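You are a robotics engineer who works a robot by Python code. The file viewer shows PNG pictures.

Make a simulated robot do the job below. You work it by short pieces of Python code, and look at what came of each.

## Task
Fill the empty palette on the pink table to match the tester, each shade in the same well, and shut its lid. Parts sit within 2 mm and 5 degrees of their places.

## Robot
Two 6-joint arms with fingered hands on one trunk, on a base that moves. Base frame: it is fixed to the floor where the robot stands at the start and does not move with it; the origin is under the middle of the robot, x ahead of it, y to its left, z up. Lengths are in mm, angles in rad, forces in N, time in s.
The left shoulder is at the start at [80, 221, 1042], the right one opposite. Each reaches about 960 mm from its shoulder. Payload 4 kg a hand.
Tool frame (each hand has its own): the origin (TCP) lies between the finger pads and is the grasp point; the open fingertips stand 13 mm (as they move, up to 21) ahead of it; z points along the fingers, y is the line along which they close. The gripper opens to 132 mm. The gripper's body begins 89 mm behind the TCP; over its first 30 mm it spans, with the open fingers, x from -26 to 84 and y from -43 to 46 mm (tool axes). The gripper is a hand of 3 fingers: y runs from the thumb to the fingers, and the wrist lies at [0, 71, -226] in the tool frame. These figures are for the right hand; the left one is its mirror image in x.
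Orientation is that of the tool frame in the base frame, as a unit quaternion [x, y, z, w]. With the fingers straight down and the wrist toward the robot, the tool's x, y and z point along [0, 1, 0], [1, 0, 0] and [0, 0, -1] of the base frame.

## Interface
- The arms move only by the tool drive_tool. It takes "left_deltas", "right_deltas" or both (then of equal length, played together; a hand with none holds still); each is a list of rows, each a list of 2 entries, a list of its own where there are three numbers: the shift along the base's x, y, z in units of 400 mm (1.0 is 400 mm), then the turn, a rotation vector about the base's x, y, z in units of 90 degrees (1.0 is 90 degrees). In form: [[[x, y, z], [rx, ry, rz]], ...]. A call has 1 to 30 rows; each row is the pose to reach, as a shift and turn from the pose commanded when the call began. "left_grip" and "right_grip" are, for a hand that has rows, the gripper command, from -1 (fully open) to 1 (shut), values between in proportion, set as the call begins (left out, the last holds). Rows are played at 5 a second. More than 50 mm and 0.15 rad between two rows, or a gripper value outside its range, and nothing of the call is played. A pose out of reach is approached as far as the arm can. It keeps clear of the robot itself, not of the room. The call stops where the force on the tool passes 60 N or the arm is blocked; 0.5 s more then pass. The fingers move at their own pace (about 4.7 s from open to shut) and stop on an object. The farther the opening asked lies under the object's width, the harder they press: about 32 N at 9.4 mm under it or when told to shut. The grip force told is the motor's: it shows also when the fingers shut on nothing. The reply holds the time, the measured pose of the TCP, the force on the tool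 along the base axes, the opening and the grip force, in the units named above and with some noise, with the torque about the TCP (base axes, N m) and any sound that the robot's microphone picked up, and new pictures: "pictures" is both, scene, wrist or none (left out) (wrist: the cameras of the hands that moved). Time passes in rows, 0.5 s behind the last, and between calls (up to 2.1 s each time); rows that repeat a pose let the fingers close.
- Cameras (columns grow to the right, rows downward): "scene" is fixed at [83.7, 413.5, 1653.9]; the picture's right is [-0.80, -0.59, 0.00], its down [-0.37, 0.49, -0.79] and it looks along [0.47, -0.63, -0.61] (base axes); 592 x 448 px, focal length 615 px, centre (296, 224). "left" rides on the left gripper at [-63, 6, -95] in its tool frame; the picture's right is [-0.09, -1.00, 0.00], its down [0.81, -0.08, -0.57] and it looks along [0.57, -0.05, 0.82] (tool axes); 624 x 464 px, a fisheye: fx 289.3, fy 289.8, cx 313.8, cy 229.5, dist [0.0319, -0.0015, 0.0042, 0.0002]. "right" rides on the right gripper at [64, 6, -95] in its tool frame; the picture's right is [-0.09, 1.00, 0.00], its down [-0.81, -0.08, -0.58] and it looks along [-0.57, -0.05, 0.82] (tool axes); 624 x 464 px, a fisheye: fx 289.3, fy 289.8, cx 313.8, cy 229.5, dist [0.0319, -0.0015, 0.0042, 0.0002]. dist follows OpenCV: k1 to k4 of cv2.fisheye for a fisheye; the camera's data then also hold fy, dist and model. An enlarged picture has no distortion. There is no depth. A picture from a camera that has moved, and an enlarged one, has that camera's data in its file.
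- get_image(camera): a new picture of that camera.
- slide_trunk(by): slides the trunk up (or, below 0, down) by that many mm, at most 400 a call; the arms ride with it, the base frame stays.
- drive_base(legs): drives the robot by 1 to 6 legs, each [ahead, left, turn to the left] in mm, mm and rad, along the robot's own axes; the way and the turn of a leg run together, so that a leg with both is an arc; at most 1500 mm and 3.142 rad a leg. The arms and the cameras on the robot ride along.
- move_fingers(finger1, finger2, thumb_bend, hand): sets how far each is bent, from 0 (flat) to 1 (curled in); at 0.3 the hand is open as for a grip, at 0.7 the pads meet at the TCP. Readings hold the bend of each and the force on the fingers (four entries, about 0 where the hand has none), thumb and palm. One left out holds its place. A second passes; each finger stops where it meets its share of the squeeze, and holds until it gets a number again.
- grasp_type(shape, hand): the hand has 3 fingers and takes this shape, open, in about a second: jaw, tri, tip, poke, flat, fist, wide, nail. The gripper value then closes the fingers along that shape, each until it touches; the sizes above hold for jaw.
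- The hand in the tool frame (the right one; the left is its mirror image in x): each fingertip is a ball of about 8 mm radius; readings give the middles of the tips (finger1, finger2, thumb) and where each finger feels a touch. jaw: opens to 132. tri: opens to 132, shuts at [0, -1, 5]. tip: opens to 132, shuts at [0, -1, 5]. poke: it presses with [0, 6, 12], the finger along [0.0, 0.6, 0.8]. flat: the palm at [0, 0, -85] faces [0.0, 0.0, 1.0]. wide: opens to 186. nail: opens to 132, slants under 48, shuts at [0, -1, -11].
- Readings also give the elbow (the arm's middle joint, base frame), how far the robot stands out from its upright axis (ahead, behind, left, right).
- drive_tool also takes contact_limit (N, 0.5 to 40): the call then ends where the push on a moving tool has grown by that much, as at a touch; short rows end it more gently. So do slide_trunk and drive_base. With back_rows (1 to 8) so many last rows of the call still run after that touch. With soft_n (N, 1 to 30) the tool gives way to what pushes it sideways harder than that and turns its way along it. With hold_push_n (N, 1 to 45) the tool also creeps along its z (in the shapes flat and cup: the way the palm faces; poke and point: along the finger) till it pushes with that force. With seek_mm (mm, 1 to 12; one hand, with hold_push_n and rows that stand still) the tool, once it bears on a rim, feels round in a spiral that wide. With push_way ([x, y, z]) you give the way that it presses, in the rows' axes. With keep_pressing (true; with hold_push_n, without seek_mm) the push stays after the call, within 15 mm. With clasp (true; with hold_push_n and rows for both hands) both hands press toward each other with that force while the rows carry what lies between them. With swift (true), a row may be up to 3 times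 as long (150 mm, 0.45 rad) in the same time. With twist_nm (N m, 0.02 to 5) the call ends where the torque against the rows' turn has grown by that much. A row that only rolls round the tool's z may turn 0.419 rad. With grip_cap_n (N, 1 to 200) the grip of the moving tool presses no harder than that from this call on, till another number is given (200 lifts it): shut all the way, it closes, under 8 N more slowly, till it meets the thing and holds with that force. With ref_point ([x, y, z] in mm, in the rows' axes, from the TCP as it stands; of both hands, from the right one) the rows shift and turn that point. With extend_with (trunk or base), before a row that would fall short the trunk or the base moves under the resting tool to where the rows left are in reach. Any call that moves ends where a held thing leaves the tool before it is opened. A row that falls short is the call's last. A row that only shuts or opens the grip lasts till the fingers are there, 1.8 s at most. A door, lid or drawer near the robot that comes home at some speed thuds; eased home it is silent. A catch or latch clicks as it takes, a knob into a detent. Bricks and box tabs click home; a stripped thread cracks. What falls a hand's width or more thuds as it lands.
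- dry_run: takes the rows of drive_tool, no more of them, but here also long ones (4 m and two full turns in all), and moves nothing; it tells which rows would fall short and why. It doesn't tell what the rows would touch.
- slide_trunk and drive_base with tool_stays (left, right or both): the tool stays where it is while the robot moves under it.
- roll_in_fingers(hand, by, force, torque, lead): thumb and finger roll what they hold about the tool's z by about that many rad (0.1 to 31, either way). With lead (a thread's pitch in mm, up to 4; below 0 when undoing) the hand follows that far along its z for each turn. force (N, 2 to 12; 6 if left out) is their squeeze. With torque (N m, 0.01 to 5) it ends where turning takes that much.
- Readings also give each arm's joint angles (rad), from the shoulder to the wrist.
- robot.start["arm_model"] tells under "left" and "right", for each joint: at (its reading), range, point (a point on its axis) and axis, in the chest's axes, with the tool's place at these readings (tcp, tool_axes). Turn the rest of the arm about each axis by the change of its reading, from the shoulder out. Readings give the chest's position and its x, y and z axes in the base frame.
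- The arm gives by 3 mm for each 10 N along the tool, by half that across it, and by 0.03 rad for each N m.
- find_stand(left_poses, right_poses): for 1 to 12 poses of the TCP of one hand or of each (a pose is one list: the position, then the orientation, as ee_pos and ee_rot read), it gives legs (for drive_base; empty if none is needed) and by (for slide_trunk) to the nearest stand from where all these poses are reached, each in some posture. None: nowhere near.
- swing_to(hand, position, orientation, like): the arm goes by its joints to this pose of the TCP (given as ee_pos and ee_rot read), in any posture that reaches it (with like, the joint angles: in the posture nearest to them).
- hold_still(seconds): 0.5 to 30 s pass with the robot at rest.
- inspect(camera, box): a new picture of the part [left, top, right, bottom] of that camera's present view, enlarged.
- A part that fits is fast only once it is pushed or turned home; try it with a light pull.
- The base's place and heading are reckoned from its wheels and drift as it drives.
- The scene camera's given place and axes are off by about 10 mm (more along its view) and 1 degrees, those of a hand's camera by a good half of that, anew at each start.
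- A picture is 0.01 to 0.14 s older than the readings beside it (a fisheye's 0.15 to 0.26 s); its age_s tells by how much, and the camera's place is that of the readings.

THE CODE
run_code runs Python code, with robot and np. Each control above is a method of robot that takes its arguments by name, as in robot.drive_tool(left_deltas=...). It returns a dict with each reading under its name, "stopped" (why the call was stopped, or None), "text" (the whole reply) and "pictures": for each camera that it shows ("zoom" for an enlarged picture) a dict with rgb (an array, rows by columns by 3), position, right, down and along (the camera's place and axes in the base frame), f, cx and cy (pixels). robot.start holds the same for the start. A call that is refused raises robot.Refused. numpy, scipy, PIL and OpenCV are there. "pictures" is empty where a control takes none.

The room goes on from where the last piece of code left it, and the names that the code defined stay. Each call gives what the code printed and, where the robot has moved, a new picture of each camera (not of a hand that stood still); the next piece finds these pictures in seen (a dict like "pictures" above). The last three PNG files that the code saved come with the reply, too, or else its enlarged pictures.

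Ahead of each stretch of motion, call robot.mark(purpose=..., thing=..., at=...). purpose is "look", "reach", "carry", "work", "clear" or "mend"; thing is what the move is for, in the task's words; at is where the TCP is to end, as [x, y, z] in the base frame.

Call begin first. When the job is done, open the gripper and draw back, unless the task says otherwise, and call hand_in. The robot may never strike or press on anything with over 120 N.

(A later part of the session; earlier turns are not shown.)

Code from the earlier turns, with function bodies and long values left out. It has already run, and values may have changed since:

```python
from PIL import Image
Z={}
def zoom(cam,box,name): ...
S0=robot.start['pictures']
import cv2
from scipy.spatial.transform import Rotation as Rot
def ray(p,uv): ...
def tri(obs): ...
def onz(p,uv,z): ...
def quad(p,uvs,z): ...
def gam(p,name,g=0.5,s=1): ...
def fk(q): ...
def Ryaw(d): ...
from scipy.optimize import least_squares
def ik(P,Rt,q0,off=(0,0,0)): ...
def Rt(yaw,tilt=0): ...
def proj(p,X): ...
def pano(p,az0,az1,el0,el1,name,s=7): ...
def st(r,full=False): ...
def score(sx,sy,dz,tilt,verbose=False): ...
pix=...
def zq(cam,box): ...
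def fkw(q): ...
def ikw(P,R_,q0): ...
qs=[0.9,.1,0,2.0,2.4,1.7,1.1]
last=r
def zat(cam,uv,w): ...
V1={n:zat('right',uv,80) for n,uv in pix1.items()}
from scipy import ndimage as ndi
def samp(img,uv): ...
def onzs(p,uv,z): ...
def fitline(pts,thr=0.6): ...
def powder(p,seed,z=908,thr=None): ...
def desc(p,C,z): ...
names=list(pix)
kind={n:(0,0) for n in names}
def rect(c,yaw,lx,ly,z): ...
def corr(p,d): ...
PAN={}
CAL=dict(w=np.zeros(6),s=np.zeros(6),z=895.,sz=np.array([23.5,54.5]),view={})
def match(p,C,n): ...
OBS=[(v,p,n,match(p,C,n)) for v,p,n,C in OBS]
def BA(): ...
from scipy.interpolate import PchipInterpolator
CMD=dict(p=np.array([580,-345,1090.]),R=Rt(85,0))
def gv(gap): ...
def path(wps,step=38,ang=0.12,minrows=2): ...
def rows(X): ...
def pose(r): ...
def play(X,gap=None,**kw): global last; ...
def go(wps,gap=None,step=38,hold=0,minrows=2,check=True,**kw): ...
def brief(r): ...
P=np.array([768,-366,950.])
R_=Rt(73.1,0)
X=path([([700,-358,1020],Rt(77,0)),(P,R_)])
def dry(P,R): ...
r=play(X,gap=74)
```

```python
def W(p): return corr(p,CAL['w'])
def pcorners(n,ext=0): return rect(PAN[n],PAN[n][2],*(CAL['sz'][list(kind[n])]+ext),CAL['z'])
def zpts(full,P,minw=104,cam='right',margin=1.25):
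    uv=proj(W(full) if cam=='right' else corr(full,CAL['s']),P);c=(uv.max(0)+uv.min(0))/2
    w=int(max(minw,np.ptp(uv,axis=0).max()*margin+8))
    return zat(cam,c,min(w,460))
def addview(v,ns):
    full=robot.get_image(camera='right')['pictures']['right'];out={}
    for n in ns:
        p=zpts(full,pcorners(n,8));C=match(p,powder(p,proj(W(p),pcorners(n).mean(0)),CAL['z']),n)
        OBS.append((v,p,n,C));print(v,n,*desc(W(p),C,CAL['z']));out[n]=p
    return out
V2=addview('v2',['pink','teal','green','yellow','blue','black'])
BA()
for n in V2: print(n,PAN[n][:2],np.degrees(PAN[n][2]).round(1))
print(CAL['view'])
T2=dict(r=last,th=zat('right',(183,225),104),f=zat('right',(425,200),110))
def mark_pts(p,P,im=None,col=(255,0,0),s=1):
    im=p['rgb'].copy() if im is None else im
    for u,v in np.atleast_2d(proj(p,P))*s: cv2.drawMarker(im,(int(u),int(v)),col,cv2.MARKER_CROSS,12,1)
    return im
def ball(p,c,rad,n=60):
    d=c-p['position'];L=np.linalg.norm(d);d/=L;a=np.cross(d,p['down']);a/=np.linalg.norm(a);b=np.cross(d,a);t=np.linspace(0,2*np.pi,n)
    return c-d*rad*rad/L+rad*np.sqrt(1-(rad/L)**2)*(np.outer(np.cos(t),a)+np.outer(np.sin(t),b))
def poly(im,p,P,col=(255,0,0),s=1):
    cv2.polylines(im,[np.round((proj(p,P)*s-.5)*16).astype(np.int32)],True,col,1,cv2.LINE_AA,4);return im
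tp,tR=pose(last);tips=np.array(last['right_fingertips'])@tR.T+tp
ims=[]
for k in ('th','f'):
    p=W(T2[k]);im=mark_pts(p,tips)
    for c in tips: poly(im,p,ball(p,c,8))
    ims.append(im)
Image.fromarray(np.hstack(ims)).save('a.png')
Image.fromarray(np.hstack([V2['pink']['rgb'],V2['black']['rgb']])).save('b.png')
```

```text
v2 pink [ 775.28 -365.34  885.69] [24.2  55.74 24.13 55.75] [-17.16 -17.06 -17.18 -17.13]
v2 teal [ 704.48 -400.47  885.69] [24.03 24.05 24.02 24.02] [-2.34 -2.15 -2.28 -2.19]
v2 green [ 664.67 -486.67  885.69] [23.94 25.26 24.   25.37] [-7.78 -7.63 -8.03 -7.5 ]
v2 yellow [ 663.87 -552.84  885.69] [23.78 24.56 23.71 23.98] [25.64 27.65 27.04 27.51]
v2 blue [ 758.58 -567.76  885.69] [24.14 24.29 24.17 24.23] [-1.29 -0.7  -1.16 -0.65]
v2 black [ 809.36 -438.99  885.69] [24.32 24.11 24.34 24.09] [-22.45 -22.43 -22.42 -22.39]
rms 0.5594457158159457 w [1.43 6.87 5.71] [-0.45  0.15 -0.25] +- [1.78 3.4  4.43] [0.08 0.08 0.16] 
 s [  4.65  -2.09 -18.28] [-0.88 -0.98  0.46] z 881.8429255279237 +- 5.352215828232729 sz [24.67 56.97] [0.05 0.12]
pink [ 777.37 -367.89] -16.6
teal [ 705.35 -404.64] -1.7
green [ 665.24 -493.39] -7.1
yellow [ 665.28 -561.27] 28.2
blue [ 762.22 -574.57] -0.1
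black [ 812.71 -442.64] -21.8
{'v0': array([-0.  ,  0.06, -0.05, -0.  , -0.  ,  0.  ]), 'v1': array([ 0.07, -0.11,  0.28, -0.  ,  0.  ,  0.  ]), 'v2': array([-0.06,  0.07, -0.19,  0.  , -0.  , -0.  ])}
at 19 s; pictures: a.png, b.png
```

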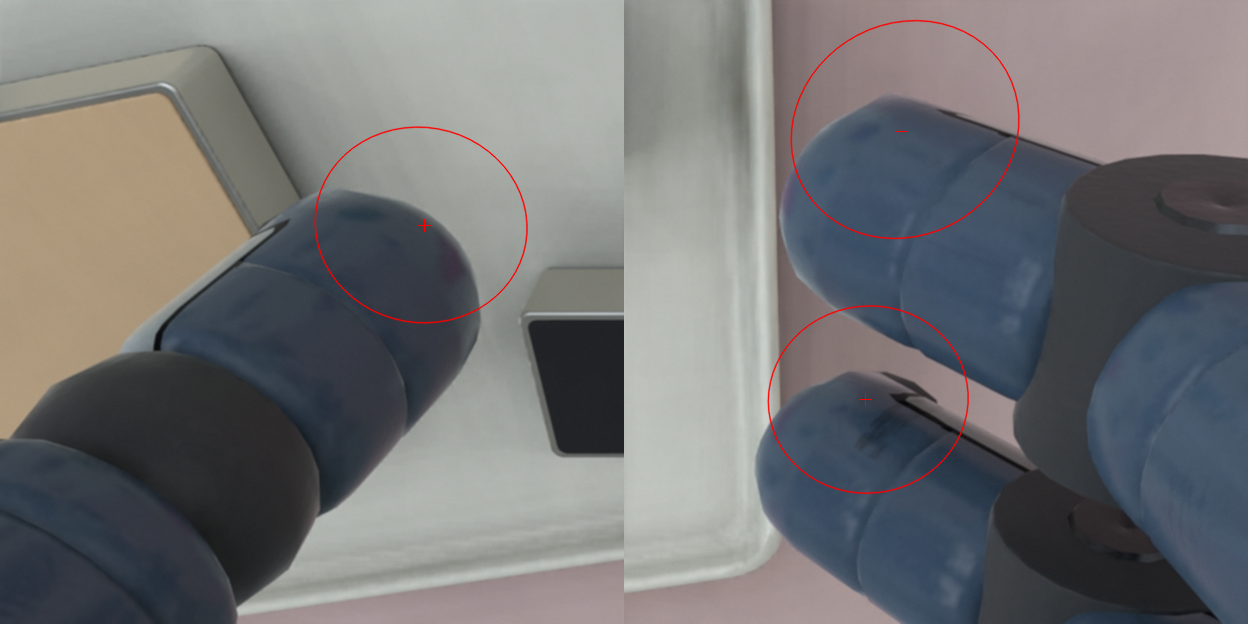

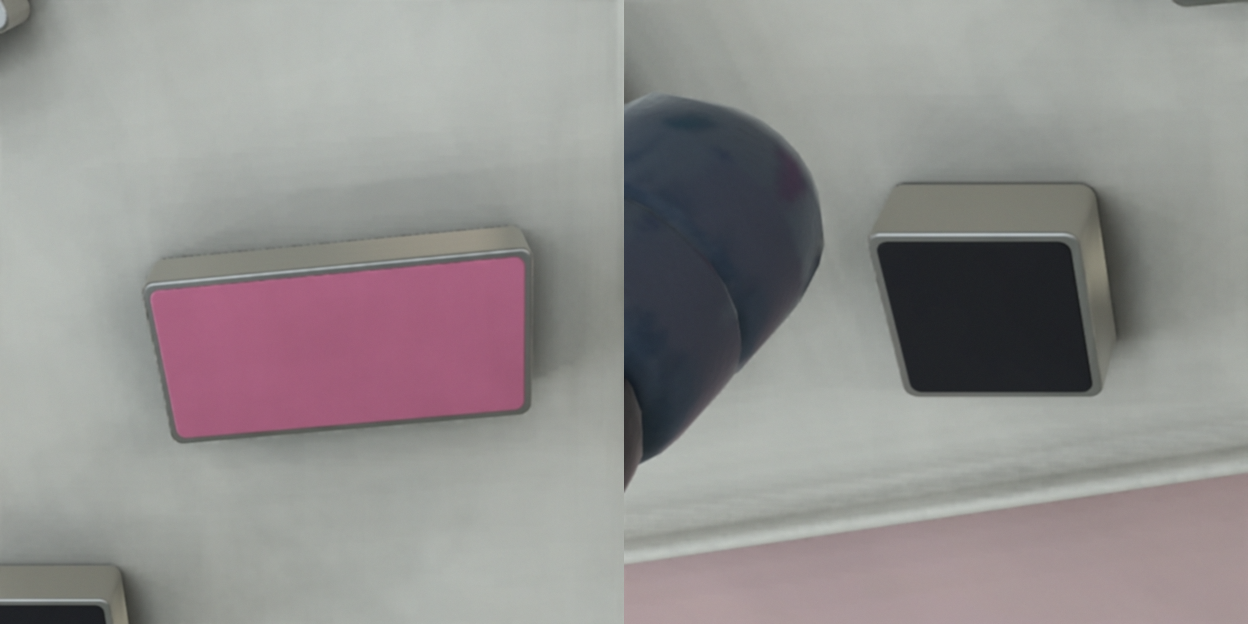

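```python
TIP=[]
def addtip(p,r,loc,uvs):
    tp,tR=pose(r);TIP.append((p,tR@np.array(loc)+tp,np.array(uvs,float)))
addtip(T2['th'],last,[0,-45.7,4.4],[(340,190),(378,194),(415,208),(445,229),(465,255),(476,285),(480,315),(472,348)])
addtip(T2['f'],last,[12,45.2,5.1],[(266,96),(240,104),(205,121),(175,152),(160,190),(157,220),(163,250),(178,278)])
addtip(T2['f'],last,[-12,45.2,5.0],[(250,372),(215,376),(180,390),(150,416),(134,450),(132,480),(143,515)])
addtip(Z['thumb'],robot.start,[0,-75.1,4.2],[(275,188),(320,185),(370,188),(420,206),(460,238),(480,280),(485,315)])
ZOBS=[]
def BA(sv=(.3,.0015),drop=()):
    O=[o for o in OBS if o[0] not in drop]
    views=sorted({o[0] for o in O}-{'scene'})
    def unpack(x):
        return x[:6],x[6:12],x[12],x[13:15],dict(zip(names,x[15:54].reshape(-1,3))),dict(zip(views,x[55:].reshape(-1,6))),x[54]
    def f(x,parts=False):
        w,s,z,sz,pan,vw,rho=unpack(x)
        res=[w/np.r_[[4]*3,[.008]*3],s/np.r_[[15]*3,[.02]*3],[(rho-8)/.3]]+[d/np.r_[[sv[0]*(8 if v=='v0' else 1)]*3,[sv[1]]*3] for v,d in vw.items()]
        res+=[[(z-z0)/sd] for z0,sd in ZOBS]
        n0=len(res)
        for p,c,uv in TIP:
            pc=corr(p,w);d=onzs(pc,uv,0)-pc['position'];d/=np.linalg.norm(d,axis=1)[:,None]
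            res.append((np.linalg.norm(np.cross(d,c-pc['position']),axis=1)-rho)/.6)
        for v,p,n,C in O:
            pc=corr(p,s if v=='scene' else w+vw[v]);e=proj(pc,rect(pan[n],pan[n][2],*sz[list(kind[n])],z))-C
            if v in('scene','v0') or n in('grey','black','white') or (v,n) in WEAK:
                t=C-C.mean(0);res.append(np.r_[e.mean(0),np.sum(t[:,0]*e[:,1]-t[:,1]*e[:,0])/np.linalg.norm(t,axis=1).sum()]/1.5)
            else: res.append(e.ravel()/.7)
        if parts: return res[n0:]
        return np.concatenate(res)
    x0=np.r_[CAL['w'],CAL['s'],CAL['z'],CAL['sz'],np.concatenate([PAN[n] for n in names]),8,np.concatenate([CAL['view'].get(v,np.zeros(6)) for v in views])]
    s_=least_squares(f,x0,x_scale='jac',loss='soft_l1',f_scale=2)
    w,s,z,sz,pan,vw,rho=unpack(s_.x);CAL.update(w=w,s=s,z=z,sz=sz,view=vw);PAN.update(pan)
    sd=np.sqrt(np.diag(np.linalg.inv(s_.jac.T@s_.jac)))
    print('rms',np.sqrt(np.mean(s_.fun**2)),'w',w[:3],np.degrees(w[3:]),'+-',sd[:3],np.degrees(sd[3:6]),'\n s',s[:3],np.degrees(s[3:]),'z',z,'+-',sd[12],'sz',sz,sd[13:15],'rho',rho)
    for v,d in vw.items(): print('  ',v,d[:3],d[3:]*1000)
    return f(s_.x,True)
WEAK={('v2','green'),('v2','yellow'),('v1','orange')}
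res=BA()
for e in res[:len(TIP)]: print(e*.6)
for n in names: print(n,PAN[n][:2],np.degrees(PAN[n][2]).round(1))
for v,p,n,C in OBS[-6:]: print(v,n,*desc(W(p),C,CAL['z']))
ims=[]
for k in ('th','f'):
    p=W(T2[k]);im=mark_pts(p,tips)
    for c in tips: poly(im,p,ball(p,c,8))
    ims.append(im)
Image.fromarray(np.hstack(ims)).save('a.png')
p=W(V2['black']);C=OBS[-1][3];c,l,a=desc(p,C,CAL['z'])
im=cv2.resize(p['rgb'],None,fx=3,fy=3,interpolation=cv2.INTER_CUBIC)
poly(im,p,rect(c,np.radians(a.mean()),26,26,CAL['z']),s=3);poly(im,p,rect(c,np.radians(a.mean()),26,26,CAL['z']-12),s=3)
Image.fromarray(im[450:1300,650:1600]).save('b.png')
```

```text
rms 0.5036889747897957 w [ 3.64  0.19 11.62] [-0.45  0.22 -0.29] +- [0.26 0.35 0.75] [0.09 0.09 0.13] 
 s [  5.05   7.05 -17.91] [-0.87 -1.04  0.42] z 872.6451134219161 +- 0.9130256999198861 sz [24.73 57.14] [0.06 0.13] rho 8.254370962894805
   v0 [-2.17  2.15 -2.31] [-0.84 -0.71  0.29]
   v1 [ 0.14 -0.01  0.18] [-1.09  0.2   0.43]
   v2 [-0.13  0.03 -0.1 ] [ 1.72  0.1  -1.4 ]
[0.91 0.71 0.56 0.54 0.47 0.39 0.49 0.46]
[-0.56 -0.53 -0.21  0.03  0.08  0.16  0.19  0.2 ]
[ 0.37  0.24  0.24  0.28  0.18  0.02 -0.23]
[ 0.26 -0.62 -1.06 -1.27 -1.1  -0.79 -0.17]
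blue [ 761.87 -572.33] -0.1
beige [ 771.66 -503.28] -10.7
black [ 812.38 -440.  ] -21.7
yellow [ 664.61 -559.08] 28.3
green [ 664.42 -490.99] -6.9
pink [ 776.8  -365.05] -16.5
teal [ 704.61 -401.98] -1.6
grey [ 633.42 -397.68] -16.8
white [ 563.77 -423.7 ] -37.6
purple [ 698.63 -327.73] -11.2
brown [ 575.41 -322.1 ] 0.8
orange [ 541.76 -530.06] -12.3
red [ 488.25 -492.29] 15.1
v2 pink [ 777.17 -365.03  872.65] [24.79 57.15 24.73 57.18] [-16.58 -16.53 -16.64 -16.59]
v2 teal [ 704.92 -401.79  872.65] [24.65 24.65 24.64 24.63] [-1.74 -1.6  -1.69 -1.62]
v2 green [ 664.98 -490.53  872.65] [24.55 25.86 24.62 25.97] [-7.11 -7.06 -7.37 -6.92]
v2 yellow [ 664.86 -558.22  872.65] [24.37 25.1  24.31 24.51] [26.25 28.32 27.64 28.21]
v2 blue [ 761.98 -572.28  872.65] [24.69 24.79 24.72 24.74] [-0.58 -0.18 -0.46 -0.11]
v2 black [ 812.74 -440.09  872.65] [24.86 24.68 24.89 24.67] [-21.84 -21.92 -21.82 -21.87]
at 19 s; pictures: a.png, b.png
```

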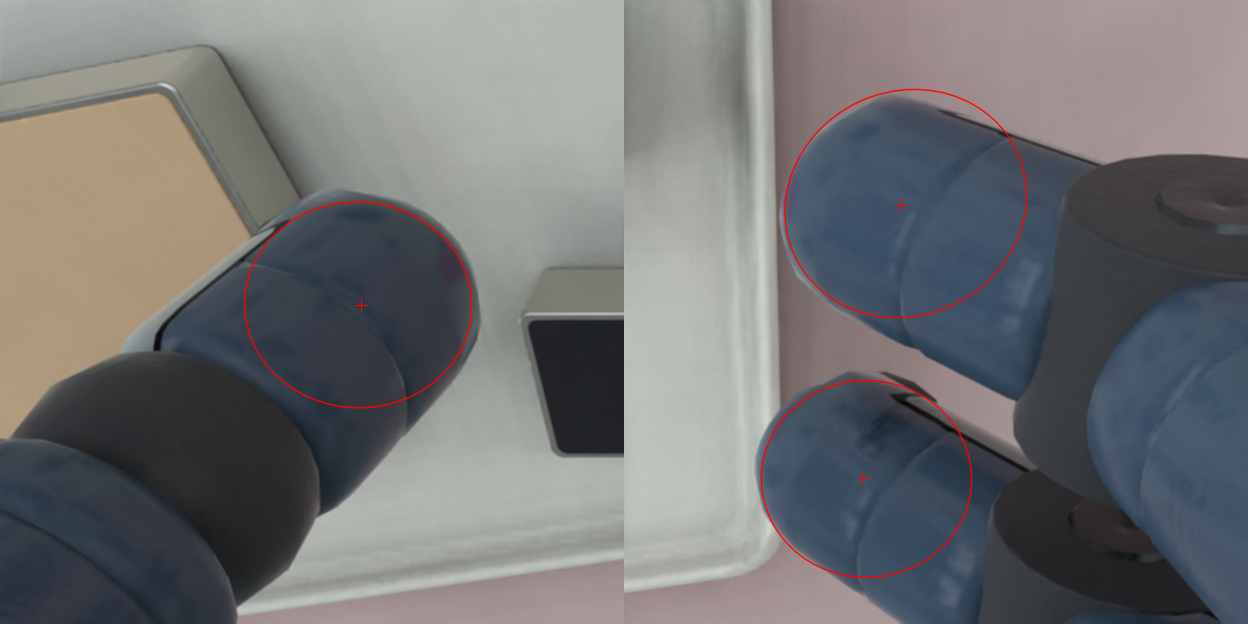

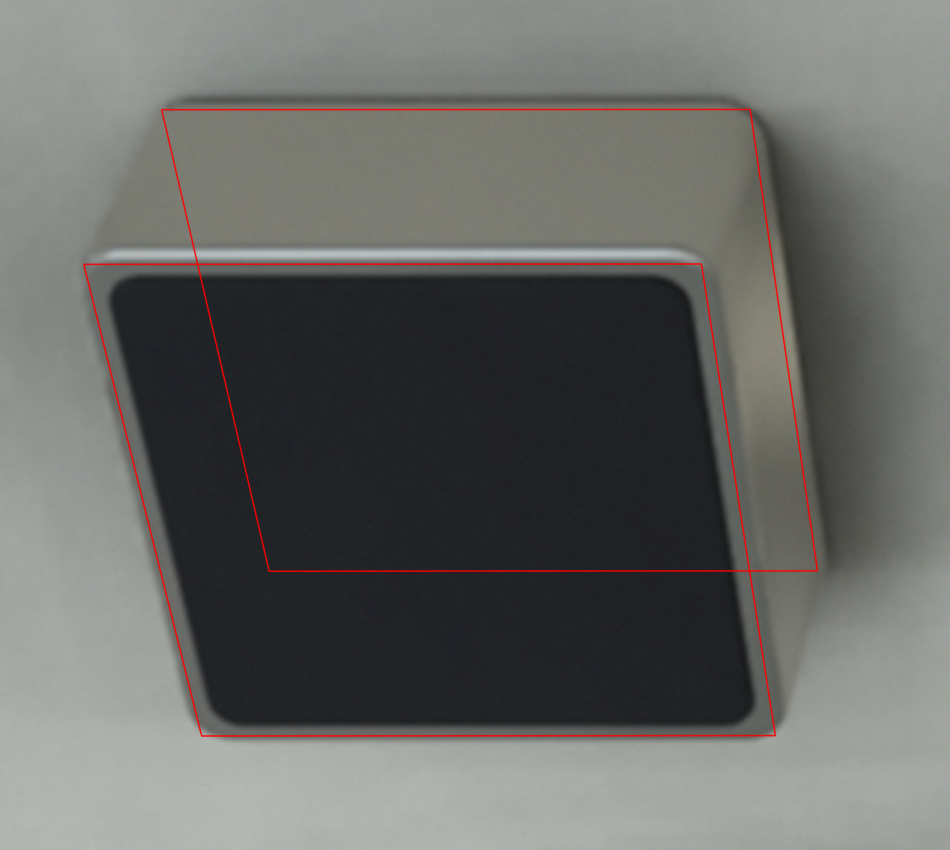

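```python
def SC(p): return corr(p,CAL['s'])
sfull=robot.get_image(camera='scene')['pictures']['scene']
ps=zpts(sfull,np.r_[tips,pcorners('pink')],96,'scene');T2['s']=ps
im=cv2.resize(ps['rgb'],None,fx=2,fy=2,interpolation=cv2.INTER_CUBIC)
for c in tips: poly(im,SC(ps),ball(SC(ps),c,8),s=2)
poly(im,SC(ps),pcorners('pink'),s=2)
Image.fromarray(im).save('a.png')
p=W(zat('right',(365,150),110));im=cv2.resize(p['rgb'],None,fx=2,fy=2,interpolation=cv2.INTER_CUBIC)
for e in (0,20,30,40,50): poly(im,p,rect(PAN['pink'],PAN['pink'][2],27,59+e,CAL['z']-12.3),s=2)
Image.fromarray(im).save('b.png')
```

```text
at 19 s; pictures: a.png, b.png
```

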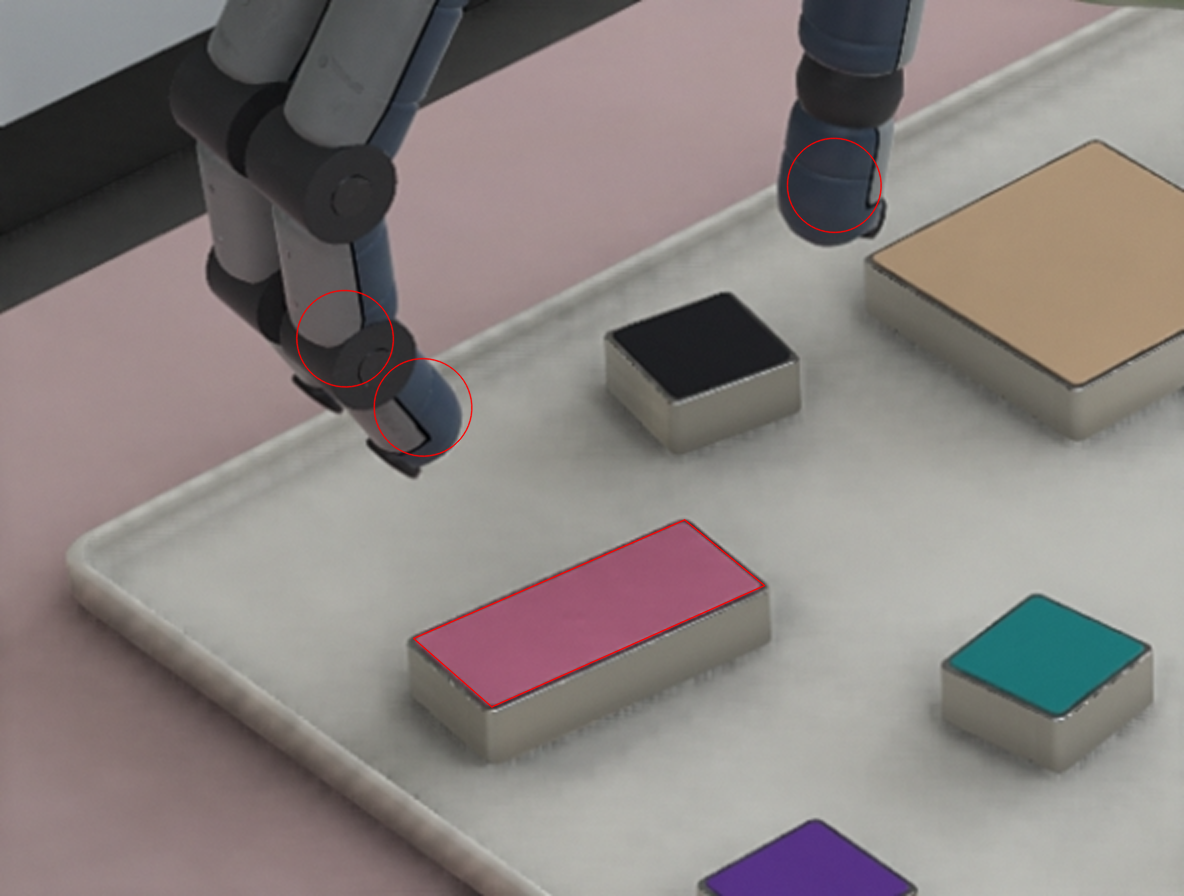

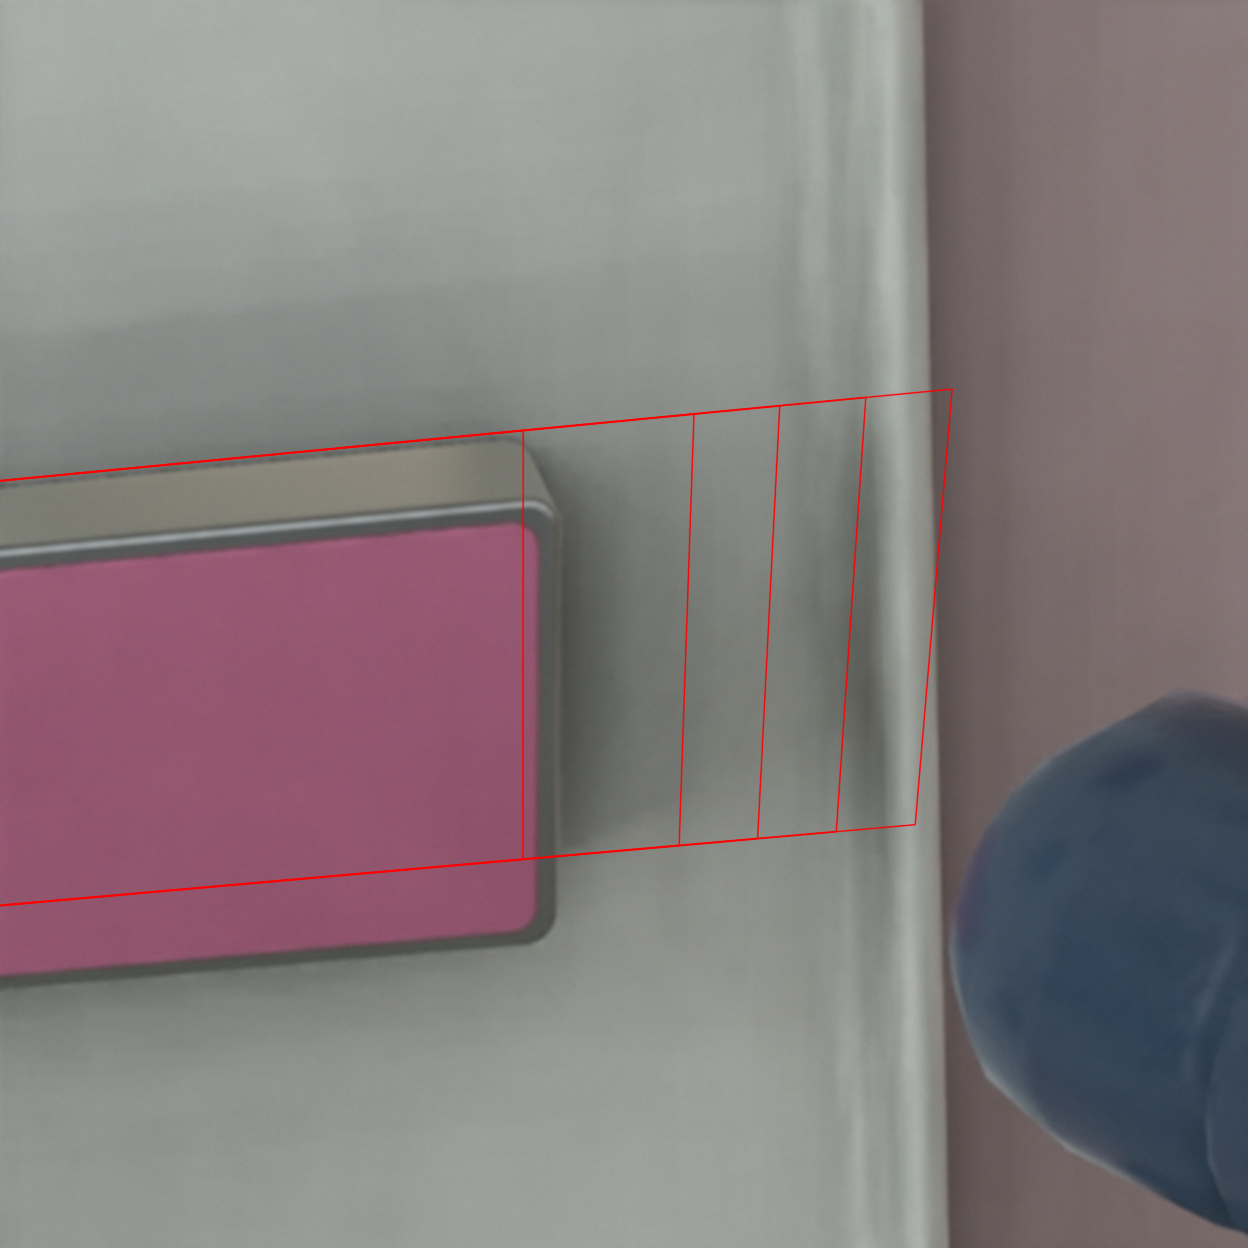

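```python
STIP=[(T2['s'],tR@np.array([12,45.2,5.1])+tp,np.array([414.5,416.5])/2),(T2['s'],tR@np.array([0,-45.7,4.4])+tp,np.array([829.5,194])/2)]
import inspect as _i
def BA(sv=(.3,.0015),drop=(),ff=1e-5):
    O=[o for o in OBS if o[0] not in drop]
    views=sorted({o[0] for o in O}-{'scene'})
    def unpack(x):
        return x[:6],x[6:12],x[12],x[13:15],dict(zip(names,x[15:54].reshape(-1,3))),dict(zip(views,x[58:].reshape(-1,6))),x[54:56],x[56:58]
    def cf(p,d,k):
        q=corr(p,d);q['f']=p['f']*(1+k);return q
    def f(x,parts=False):
        w,s,z,sz,pan,vw,rho,k=unpack(x)
        res=[w/np.r_[4,4,8,[.008]*3],s/np.r_[[15]*3,[.02]*3],(rho-[8,8.7])/.3,k/ff]+[d/np.r_[[sv[0]*(8 if v=='v0' else 1)]*3,[sv[1]]*3] for v,d in vw.items()]
        res+=[[(z-z0)/sd] for z0,sd in ZOBS]
        n0=len(res)
        for i,(p,c,uv) in enumerate(TIP):
            pc=cf(p,w,k[0]);d=onzs(pc,uv,0)-pc['position'];d/=np.linalg.norm(d,axis=1)[:,None]
            res.append((np.linalg.norm(np.cross(d,c-pc['position']),axis=1)-rho[int(i in THI)])/1.0)
        for p,c,uv in STIP: res.append((proj(cf(p,s,k[1]),c)-uv)/1.2)
        for v,p,n,C in O:
            pc=cf(p,s,k[1]) if v=='scene' else cf(p,w+vw[v],k[0]);e=proj(pc,rect(pan[n],pan[n][2],*sz[list(kind[n])],z))-C
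            if v in('scene','v0') or n in('grey','black','white') or (v,n) in WEAK:
                t=C-C.mean(0);res.append(np.r_[e.mean(0),np.sum(t[:,0]*e[:,1]-t[:,1]*e[:,0])/np.linalg.norm(t,axis=1).sum()]/1.5)
            else: res.append(e.ravel()/.7)
        if parts: return res[n0:]
        return np.concatenate(res)
    x0=np.r_[CAL['w'],CAL['s'],CAL['z'],CAL['sz'],np.concatenate([PAN[n] for n in names]),8,8.7,0,0,np.concatenate([CAL['view'].get(v,np.zeros(6)) for v in views])]
    s_=least_squares(f,x0,x_scale='jac',loss='soft_l1',f_scale=2)
    w,s,z,sz,pan,vw,rho,k=unpack(s_.x);CAL.update(w=w,s=s,z=z,sz=sz,view=vw,k=k);PAN.update(pan)
    sd=np.sqrt(np.diag(np.linalg.inv(s_.jac.T@s_.jac)))
    print('cost',s_.cost,len(s_.fun),'w',w[:3],np.degrees(w[3:]),'+-',sd[:3],np.degrees(sd[3:6]),'\n s',s[:3],np.degrees(s[3:]),'z',z,'+-',sd[12],'sz',sz,sd[13:15],'rho',rho,'k%',k*100,sd[56:58]*100)
    for v,d in vw.items(): print('  ',v,d[:3],d[3:]*1000)
    return f(s_.x,True)
THI={0,3}
res=BA(ff=.02)
res=BA()
for e in res[:len(TIP)+2]: print(e)
print(PAN['pink'])
tl=lambda X:tR.T@(X-tp)
wf=W(seen['right']);ss=SC(T2['s'])
for n,a,b in (('dip',(wf,(481,180)),(378/2,366/2)),('pip',(wf,(560,250)),(353/2,196/2)),('nail2',(W(T2['f']),(268,374)),(340/2,408/2))):
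    X,e=tri([a,(ss,b)]);print(n,tl(X),e)
for uv,x in (((417/2,474/2),17),((371/2,445/2),7),((882/2,232/2),5)):
    o,d=ray(ss,uv);o=tl(o);d=tR.T@d;print(o+d*(x-o[0])/d[0])
```

```text
cost 24.594183851377213 254 w [ 3.59  0.42 10.37] [-0.47  0.2  -0.3 ] +- [0.42 0.38 0.77] [0.11 0.1  0.15] 
 s [ 8.52  4.67 -3.69] [-0.92 -1.18  0.51] z 874.5745762266732 +- 0.7182350596878605 sz [24.64 56.92] [0.08 0.19] rho [8.06 8.23] k% [ 0.21 -0.85] [0.32 1.02]
   v0 [-1.91  2.05 -2.08] [-0.8  -0.64  0.34]
   v1 [0.08 0.04 0.23] [-1.61 -0.05  0.56]
   v2 [-0.44  0.1  -0.36] [ 1.7  -0.46 -1.62]
cost 25.238957413991912 254 w [ 3.59  0.53 10.57] [-0.43  0.19 -0.29] +- [0.42 0.34 0.72] [0.09 0.1  0.15] 
 s [  7.77   5.18 -15.81] [-0.89 -1.13  0.51] z 874.475046436505 +- 0.7001893336212711 sz [24.67 56.99] [0.06 0.13] rho [8.05 8.22] k% [ 0. -0.] [0. 0.]
   v0 [-2.1   2.56 -1.69] [-0.97 -0.73  0.35]
   v1 [0.08 0.08 0.25] [-1.56  0.02  0.6 ]
   v2 [-0.43  0.09 -0.39] [ 1.79 -0.46 -1.65]
[ 0.82  0.45  0.16  0.05 -0.05 -0.11  0.06  0.17]
[-0.45 -0.47 -0.21 -0.    0.04  0.16  0.24  0.33]
[ 0.36  0.16  0.11  0.16  0.12  0.05 -0.06]
[ 0.54 -0.57 -1.31 -1.81 -1.8  -1.44 -0.68]
[ 1.25 -0.38]
[-0.18 -1.01]
[ 775.95 -365.31   -0.29]
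dip [ 19.71  56.48 -14.23] [0.455382726936196, 0.45538272693601295]
pip [ 21.07  58.97 -48.97] [0.596589281812677, 0.5965892818125923]
nail2 [-6.75 49.3  12.04] [0.28183746440119417, 0.2818374644011637]
[17.   49.08 12.34]
[ 7.   51.57 11.06]
[  5.   -52.9   12.98]
at 19 s; pictures: none, as the robot has not moved
```

```python
n='pink';yaw=90+np.degrees(PAN[n][2]);R_=Rt(yaw);xy=PAN[n][:2]
robot.mark(purpose='reach',thing='pink pan',at=[*map(float,xy),878.5])
r=go([([*xy,905],R_),([*xy,880],R_)],gap=68,step=25);brief(r)
def down(dz,per=1.,lim=3,**kw):
    k=int(np.ceil(abs(dz)/per));X=np.zeros((k,6));X[:,:3]=CMD['p'];X[:,2]-=np.linspace(dz/k,dz,k)
    return play(X,contact_limit=lim,**kw)
r=down(8,.8,2.5);brief(r)
```

```text
dry: 5 every row is in reach
right fingertips at the last pose, as now bent (base frame): [[777.0, -319.0, 875.0], [800.0, -326.0, 875.0], [763.0, -409.0, 875.0]]
t 21.0 pos [ 775.6 -365.4  878.9] err [-0.35 -0.09 -1.1 ] [ 0.   0.  -0.3] F [0.0, -1.1, 0.1] gap 67.9 0.0 
  tips [[12.4, 41.9, 4.7], [-12.1, 41.9, 5.1], [-0.2, -43.1, 4.3]] [0.1, 0.0, 0.0, 0.1, 0.0, 0.0] q [0.817, 0.611, 0.0, 0.588, 2.417, 1.307, 1.841] chest 1551.5
  * right joints allow a turn about the tool's z of [0.175, -1.222]
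STOPPED stopped in row 6 (right hand): the force on the tool changed by as much as was asked; the commanded pose now lies on the row's line, as far along as the tool got
t 22.6 pos [ 776.3 -365.2  878.3] err [0. 0. 0.] [ 0.1  -0.13 -0.19] F [-1.1, -0.6, 1.4] gap 67.9 0.1 
  tips [[11.9, 40.3, 5.1], [-12.1, 41.9, 5.1], [-0.2, -43.1, 4.3]] [1.3, 0.9, 0.0, 0.0, 0.2, 0.0] q [0.817, 0.621, 0.0, 0.565, 2.416, 1.297, 1.848] chest 1551.5
  * right_touch [[13.1, 45.1, 11.5], [-11.8, 43.4, 15.3], None]
  * right joints allow a turn about the tool's z of [0.175, -1.222]
  * stopped in row 6 (right hand) the force on the tool changed by as much as was asked; the commanded pose now lies on the row's line, as far along as the tool got
at 23 s; pictures: scene, right
```

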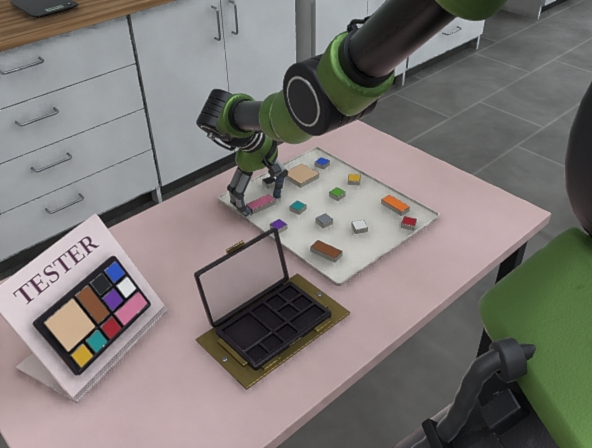

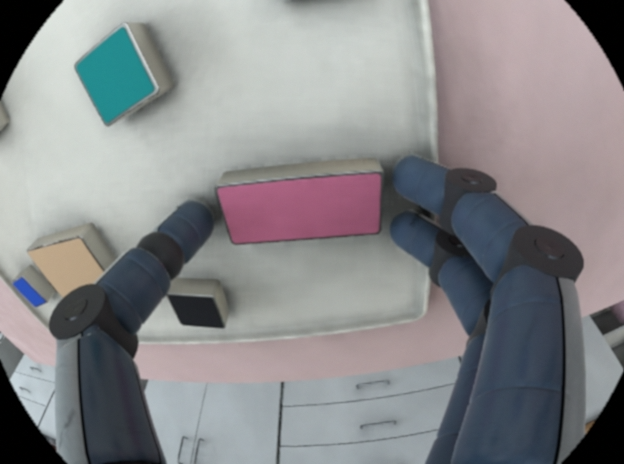

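```python
V3=addview('v3',['pink','teal','blue'])
tp,tR=pose(last);tips=np.array(last['right_fingertips'])@tR.T+tp
T3=dict(r=last,th=zat('right',(195,220),104),f=zat('right',(415,200),110))
sfull=robot.get_image(camera='scene')['pictures']['scene']
ps=zpts(sfull,np.r_[tips,pcorners('pink')],70,'scene');T3['s']=ps
im=cv2.resize(ps['rgb'],None,fx=2,fy=2,interpolation=cv2.INTER_CUBIC)
for c in tips: poly(im,SC(ps),ball(SC(ps),c,8),s=2)
poly(im,SC(ps),pcorners('pink'),s=2)
Image.fromarray(im).save('a.png')
ims=[]
for k in ('th','f'):
    p=W(T3[k]);im=p['rgb'].copy()
    for c in tips: poly(im,p,ball(p,c,8))
    poly(im,p,pcorners('pink'))
    ims.append(im)
Image.fromarray(np.hstack(ims)).save('b.png')
```

```text
v3 pink [ 775.27 -366.76  874.48] [24.79 56.85 24.75 57.25] [-16.43 -16.47 -17.35 -16.52]
v3 teal [ 701.17 -403.85  874.48] [25.4  25.58 25.37 25.44] [-1.77 -1.5  -1.45 -1.56]
v3 blue [ 759.81 -578.76  874.48] [25.34 24.87 25.38 24.86] [ 0.19 -0.16  0.21 -0.08]
at 23 s; pictures: a.png, b.png
```

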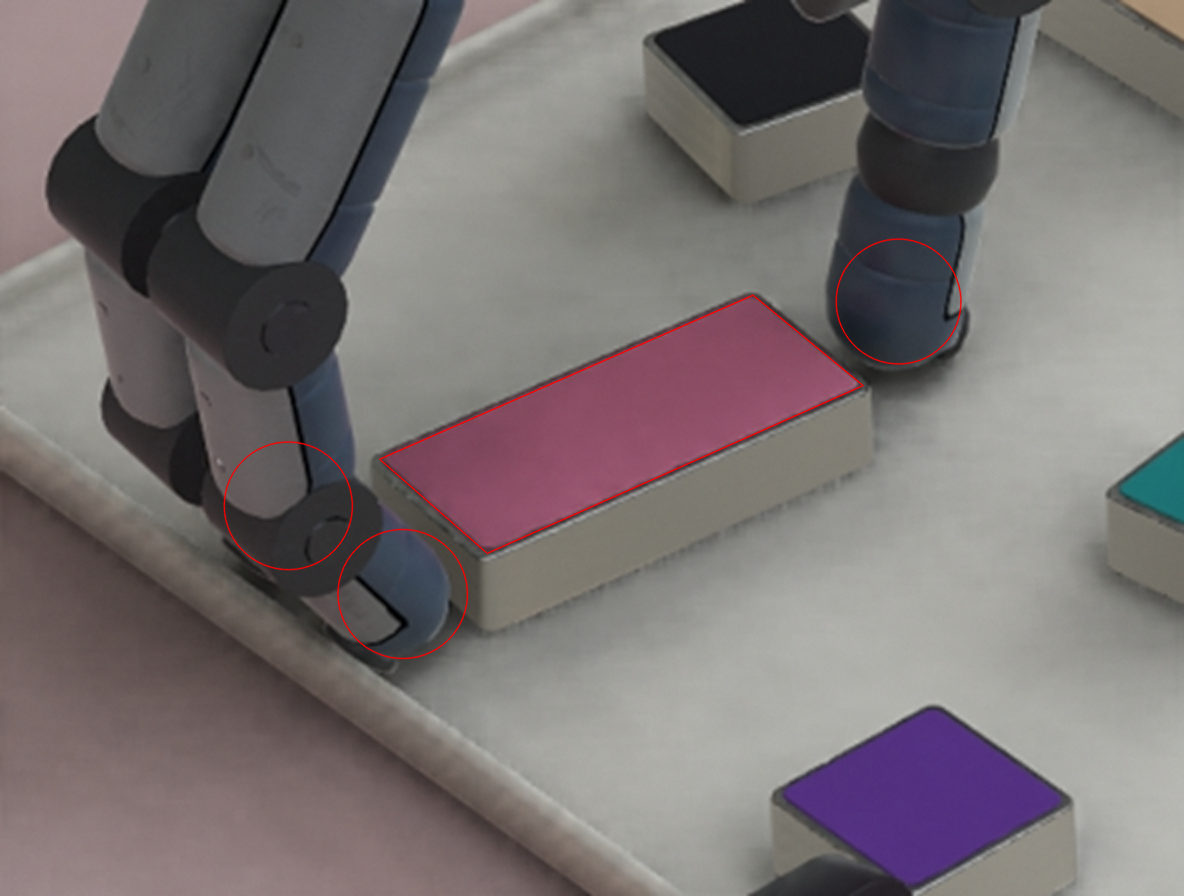

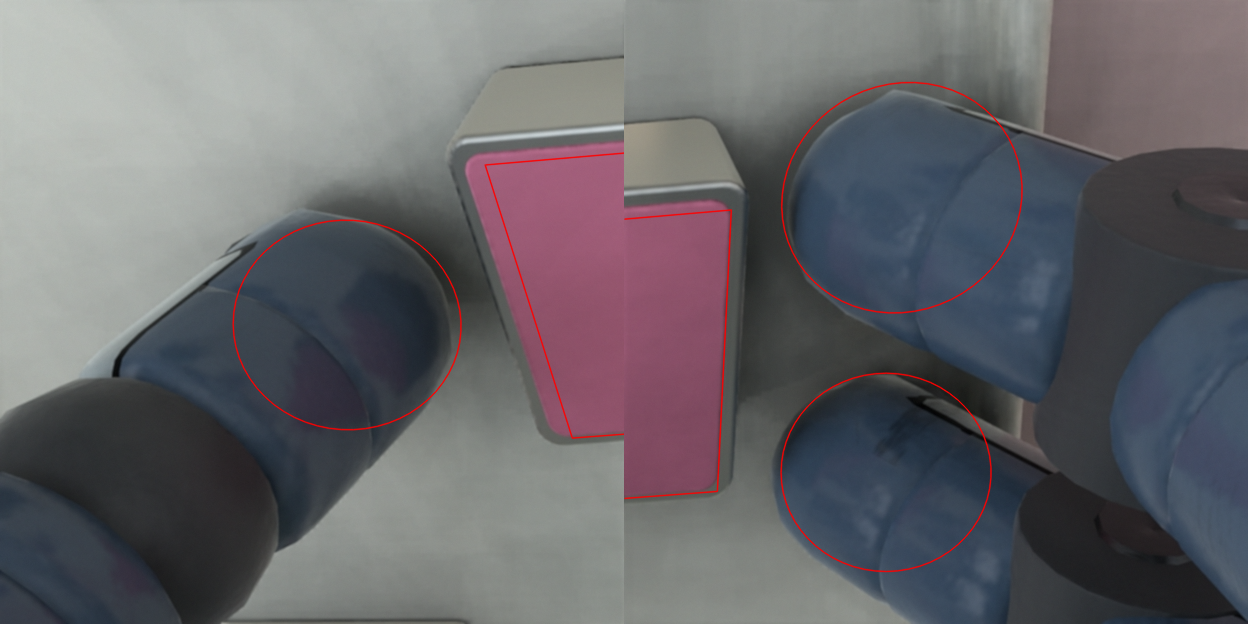

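```python
WEAK|={('v3','blue')}
res=BA()
print(PAN['pink'])
for v,p,n,C in OBS[-9:]: print(v,n,*desc(corr(p,CAL['w']+CAL['view'][v]),C,CAL['z']))
res=BA(ff=.03)
def camtool(p,r):
    tp,tR=pose(r);return tR.T@(p['position']-tp),tR.T@np.array([p['right'],p['down'],p['along']]).T
np.set_printoptions(precision=4)
print(*camtool(V3['pink'],T3['r']));print(*camtool(V2['pink'],T2['r']));print(*camtool(S0['right'],robot.start))
np.set_printoptions(precision=2)
ims=[]
for v,p,n,C in OBS[-3:-1]:
    im=p['rgb'].copy();cv2.polylines(im,[np.round((C-.5)*16).astype(np.int32)],True,(255,255,0),1,cv2.LINE_AA,4);ims.append(im)
Image.fromarray(np.hstack(ims)).save('b.png')
```

```text
cost 81.70724309333585 279 w [ 3.86  0.12 11.43] [-0.56  0.22 -0.21] +- [0.4  0.32 0.69] [0.08 0.1  0.14] 
 s [ 4.47  5.24 -9.84] [-0.87 -0.99  0.55] z 875.6407086074811 +- 0.6541287920352842 sz [24.52 56.58] [0.05 0.11] rho [8.02 8.49] k% [-0. -0.] [0. 0.]
   v0 [-2.5   0.6  -0.57] [-0.32 -0.97  0.45]
   v1 [0.11 0.04 0.22] [-0.91 -0.82  1.04]
   v2 [-0.92  0.13 -1.97] [ 3.02 -0.96 -0.73]
   v3 [0.48 0.03 0.44] [-2.17  3.81 -1.33]
[ 775.19 -365.13   -0.29]
v2 pink [ 775.12 -365.11  875.64] [24.59 56.7  24.52 56.73] [-16.63 -16.59 -16.72 -16.65]
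v2 teal [ 703.39 -401.52  875.64] [24.47 24.47 24.46 24.45] [-1.77 -1.66 -1.73 -1.68]
v2 green [ 663.63 -489.6   875.64] [24.38 25.67 24.45 25.79] [-7.11 -7.13 -7.38 -6.98]
v2 yellow [ 663.44 -556.8   875.64] [24.22 24.9  24.16 24.32] [26.25 28.29 27.63 28.18]
v2 blue [ 759.81 -570.7   875.64] [24.49 24.59 24.52 24.54] [-0.55 -0.24 -0.44 -0.17]
v2 black [ 810.3  -439.59  875.64] [24.64 24.48 24.66 24.47] [-21.88 -21.97 -21.87 -21.92]
v3 pink [ 775.27 -365.3   875.64] [24.23 55.47 24.23 55.79] [-16.41 -16.47 -17.16 -16.47]
v3 teal [ 703.18 -401.35  875.64] [24.61 24.81 24.6  24.63] [-1.89 -1.36 -1.49 -1.39]
v3 blue [ 760.5  -571.    875.64] [24.65 24.05 24.69 24.01] [-0.53 -0.08 -0.43  0.03]
cost 80.99645764553333 279 w [ 3.87  0.25 11.66] [-0.51  0.22 -0.18] +- [0.4  0.35 0.74] [0.1  0.1  0.14] 
 s [ 3.79  4.96 -1.15] [-0.9  -0.96  0.56] z 875.4082393638148 +- 0.6936143846543301 sz [24.58 56.72] [0.07 0.18] rho [8.   8.47] k% [-0.3 -0.9] [0.3  1.08]
   v0 [-2.8   1.28 -0.22] [-0.58 -1.1   0.48]
   v1 [0.11 0.08 0.2 ] [-0.83 -0.81  1.09]
   v2 [-0.95  0.17 -1.92] [ 2.94 -0.9  -0.75]
   v3 [ 0.49 -0.03  0.44] [-1.88  3.87 -1.34]
[ 63.1025   5.79   -94.8938] [[-0.0953 -0.8151 -0.5714]
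 [ 0.9954 -0.0779 -0.0548]
 [ 0.0001 -0.5741  0.8188]]
[ 63.0749   6.8674 -93.8   ] [[-0.0948 -0.8144 -0.5724]
 [ 0.9956 -0.0779 -0.0539]
 [-0.0007 -0.5749  0.8182]]
[ 62.7      5.3298 -95.5155] [[-0.0927 -0.8138 -0.5737]
 [ 0.9957 -0.0763 -0.0527]
 [-0.0009 -0.5761  0.8175]]
at 23 s; pictures: b.png
```

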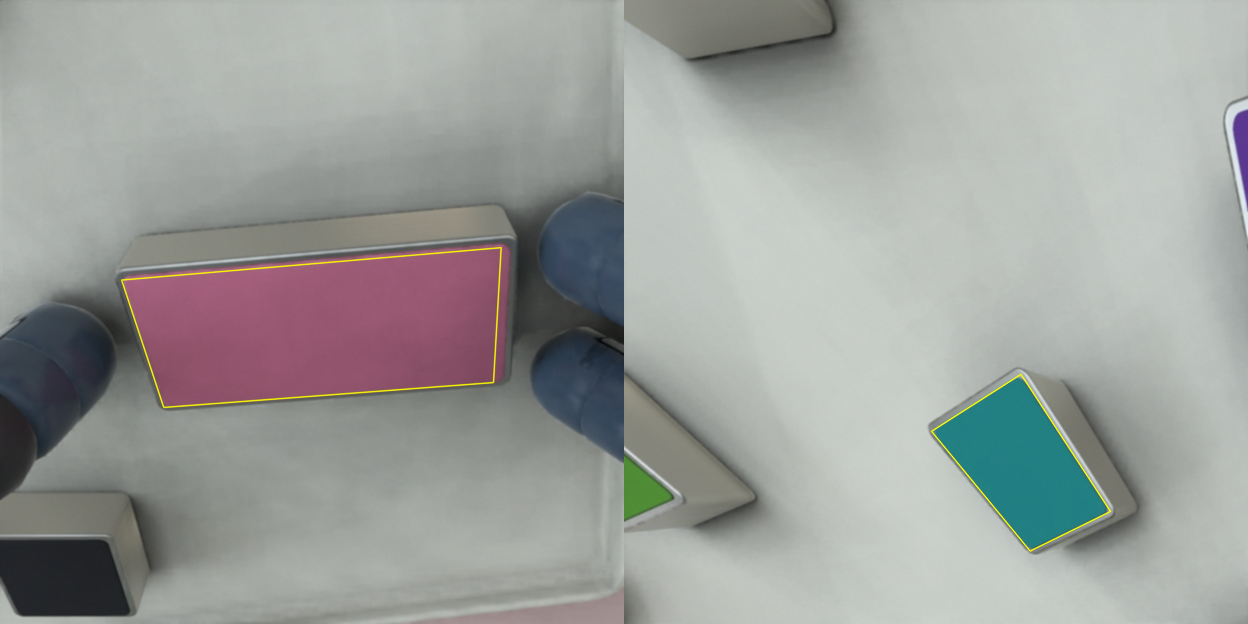

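```python
def feat(p,seed):
    im=cv2.GaussianBlur(p['rgb'].astype(np.float32),(0,0),0.7);u,v=int(seed[0]),int(seed[1])
    col=np.median(im[v-4:v+5,u-4:u+5].reshape(-1,3),0)
    if np.ptp(col)>30:
        c=col-col.mean();F=(im-im.mean(2,keepdims=True))@c/(c@c);m=F>.62
    elif col.mean()<90:
        F=1-(im.mean(2)-col.mean())/60;m=F>.6
    else:
        F=1-np.linalg.norm(im-col,axis=2)/50;m=F>.55
    return F,m
def edge(F,a,b,n,w,lo_=.15,hi_=.85,k=25,sign=-1,thr=.6):
    base=a+np.linspace(lo_,hi_,k)[:,None]*(b-a);s=np.arange(-w-2,w+2.01,.25);uv=base[:,None]+s[None,:,None]*n
    D=ndi.map_coordinates(F,[uv[...,1]-.5,uv[...,0]-.5],order=1,mode='nearest')
    G=ndi.gaussian_filter1d(D,3,axis=1,order=1);G=np.abs(G) if sign==0 else sign*G
    j=np.argmax(G[:,8:-8],1)+8;i=np.arange(k);den=G[i,j-1]-2*G[i,j]+G[i,j+1]
    o=np.clip(.5*(G[i,j-1]-G[i,j+1])/np.minimum(den,-1e-9),-1,1)
    return base+n*(s[j]+.25*o)[:,None],G[i,j]
def powder(p,seed,z):
    F,m=feat(p,seed);u,v=int(seed[0]),int(seed[1])
    lab,_=ndi.label(ndi.binary_opening(m,iterations=2));m=ndi.binary_fill_holes(lab==lab[v,u])
    c=max(cv2.findContours(m.astype(np.uint8),cv2.RETR_EXTERNAL,cv2.CHAIN_APPROX_NONE)[0],key=len)[:,0]+.5
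    box=cv2.boxPoints(cv2.minAreaRect(onzs(p,c,z)[:,:2].astype(np.float32)))
    if np.cross(np.r_[box[1]-box[0],0],np.r_[box[2]-box[1],0])[2]<0: box=box[::-1]
    C=proj(p,np.c_[box,np.full(4,z)])
    for w in (5,2.5):
        L=[]
        for i in range(4):
            a,b=C[i],C[(i+1)%4];n=np.array([b[1]-a[1],a[0]-b[0]]);n/=np.linalg.norm(n)
            if n@(a-C.mean(0))<0:n=-n
            L.append(fitline(edge(F,a,b,n,w)[0])[0])
        C=np.array([(lambda x:x[:2]/x[2])(np.cross(L[i-1],L[i])) for i in range(4)])
    return C
OBS=[(v,p,n,C if n in('white','grey') else match(p,powder(p,C.mean(0),CAL['z']+9),n)) for v,p,n,C in OBS]
WEAK=set()
res=BA(sv=(.5,.002))
for v,p,n,C in OBS:
    if v in('v1','v2','v3'): print(v,n,*desc(corr(p,CAL['w']+CAL['view'][v]),C,CAL['z']))
for p,P_,R__ in ((V1['pink'],[580,-345,1090],Rt(85)),(V2['pink'],[768,-366,950],Rt(73.1))):
    print(R__.T@(p['position']-P_),(R__.T@p['along']).round(4).tolist(),(R__.T@p['right']).round(4).tolist())
print(PAN['pink'])
```

```text
cost 32.42402085542261 299 w [ 4.22  0.61 11.45] [-0.3   0.09 -0.12] +- [0.41 0.33 0.72] [0.09 0.11 0.15] 
 s [ 3.8   3.85 -8.69] [-0.92 -0.96  0.5 ] z 876.2463444391856 +- 0.7436992808597596 sz [24.42 56.53] [0.07 0.15] rho [7.96 8.53] k% [ 0. -0.] [0. 0.]
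   v0 [-1.41  3.31 -0.1 ] [-0.79 -0.4   0.21]
   v1 [0.12 0.68 0.19] [-2.05  1.66  0.66]
   v2 [-0.61 -0.01 -2.1 ] [ 2.92 -1.32 -1.85]
   v3 [ 0.46 -0.03  0.83] [-1.02 -0.28  0.22]
v1 blue [ 758.92 -569.22  876.25] [24.6  24.47 24.57 24.5 ] [-0.2  -0.33 -0.26 -0.39]
v1 beige [ 768.83 -501.14  876.25] [56.65 56.52 56.66 56.55] [-10.79 -10.88 -10.82 -10.88]
v1 black [ 809.38 -438.75  876.25] [25.73 24.41 25.66 24.42] [-21.84 -21.82 -21.88 -21.98]
v1 yellow [ 662.88 -556.03  876.25] [24.44 24.51 24.48 24.51] [28.11 28.02 28.12 28.11]
v1 green [ 662.93 -488.99  876.25] [24.43 24.41 24.46 24.42] [-7.02 -7.12 -7.04 -7.05]
v1 pink [ 774.46 -364.53  876.25] [24.62 56.54 24.6  56.57] [-16.6  -16.65 -16.68 -16.67]
v1 teal [ 703.01 -400.97  876.25] [24.49 24.42 24.46 24.43] [-1.71 -1.81 -1.73 -1.89]
v1 grey [ 632.59 -396.5   876.25] [25.7  23.79 25.72 24.12] [-16.28 -17.16 -17.03 -17.11]
v1 white [ 563.58 -422.09  876.25] [24.33 23.84 24.31 23.93] [-37.58 -37.76 -37.77 -37.81]
v1 purple [ 697.38 -327.5   876.25] [24.51 24.5  24.49 24.49] [-11.4  -11.42 -11.39 -11.48]
v1 brown [ 575.41 -321.54  876.25] [56.52 24.45 56.52 24.42] [0.62 0.63 0.65 0.63]
v1 orange [ 541.44 -527.29  876.25] [56.48 24.47 56.46 24.45] [-12.21 -12.27 -12.19 -12.32]
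v1 red [ 488.57 -489.82  876.25] [24.36 24.26 24.35 24.32] [14.93 14.93 14.78 14.91]
v2 pink [ 774.57 -364.53  876.25] [24.51 56.51 24.51 56.55] [-16.65 -16.67 -16.74 -16.66]
v2 teal [ 702.93 -400.97  876.25] [24.29 24.24 24.24 24.23] [-1.76 -1.75 -1.75 -1.87]
v2 green [ 662.98 -488.94  876.25] [24.4  24.38 24.31 24.42] [-6.93 -6.97 -7.04 -7.16]
v2 yellow [ 662.82 -556.07  876.25] [24.45 24.33 24.47 24.45] [28.41 28.09 28.12 28.12]
v2 blue [ 758.94 -569.22  876.25] [24.41 24.57 24.42 24.53] [-0.19 -0.35 -0.1  -0.35]
v2 black [ 809.01 -438.64  876.25] [25.23 24.37 25.26 24.38] [-21.87 -21.98 -21.9  -21.9 ]
v3 pink [ 774.57 -364.51  876.25] [24.56 56.42 24.57 56.56] [-16.47 -16.71 -16.81 -16.7 ]
v3 teal [ 702.92 -401.02  876.25] [24.33 24.23 24.28 24.33] [-1.64 -1.76 -1.86 -1.87]
v3 blue [ 758.91 -569.19  876.25] [24.42 24.52 24.36 24.63] [ 0.26 -0.27 -0.01 -0.41]
[ 63.36   5.9  -94.  ] [-0.5731, -0.053, 0.8178] [-0.0922, 0.9957, -0.0001]
[ 62.5   6.2 -94. ] [-0.5725, -0.0529, 0.8182] [-0.093, 0.9957, -0.0007]
[ 774.54 -364.52   -0.29]
at 23 s; pictures: none, as the robot has not moved
```

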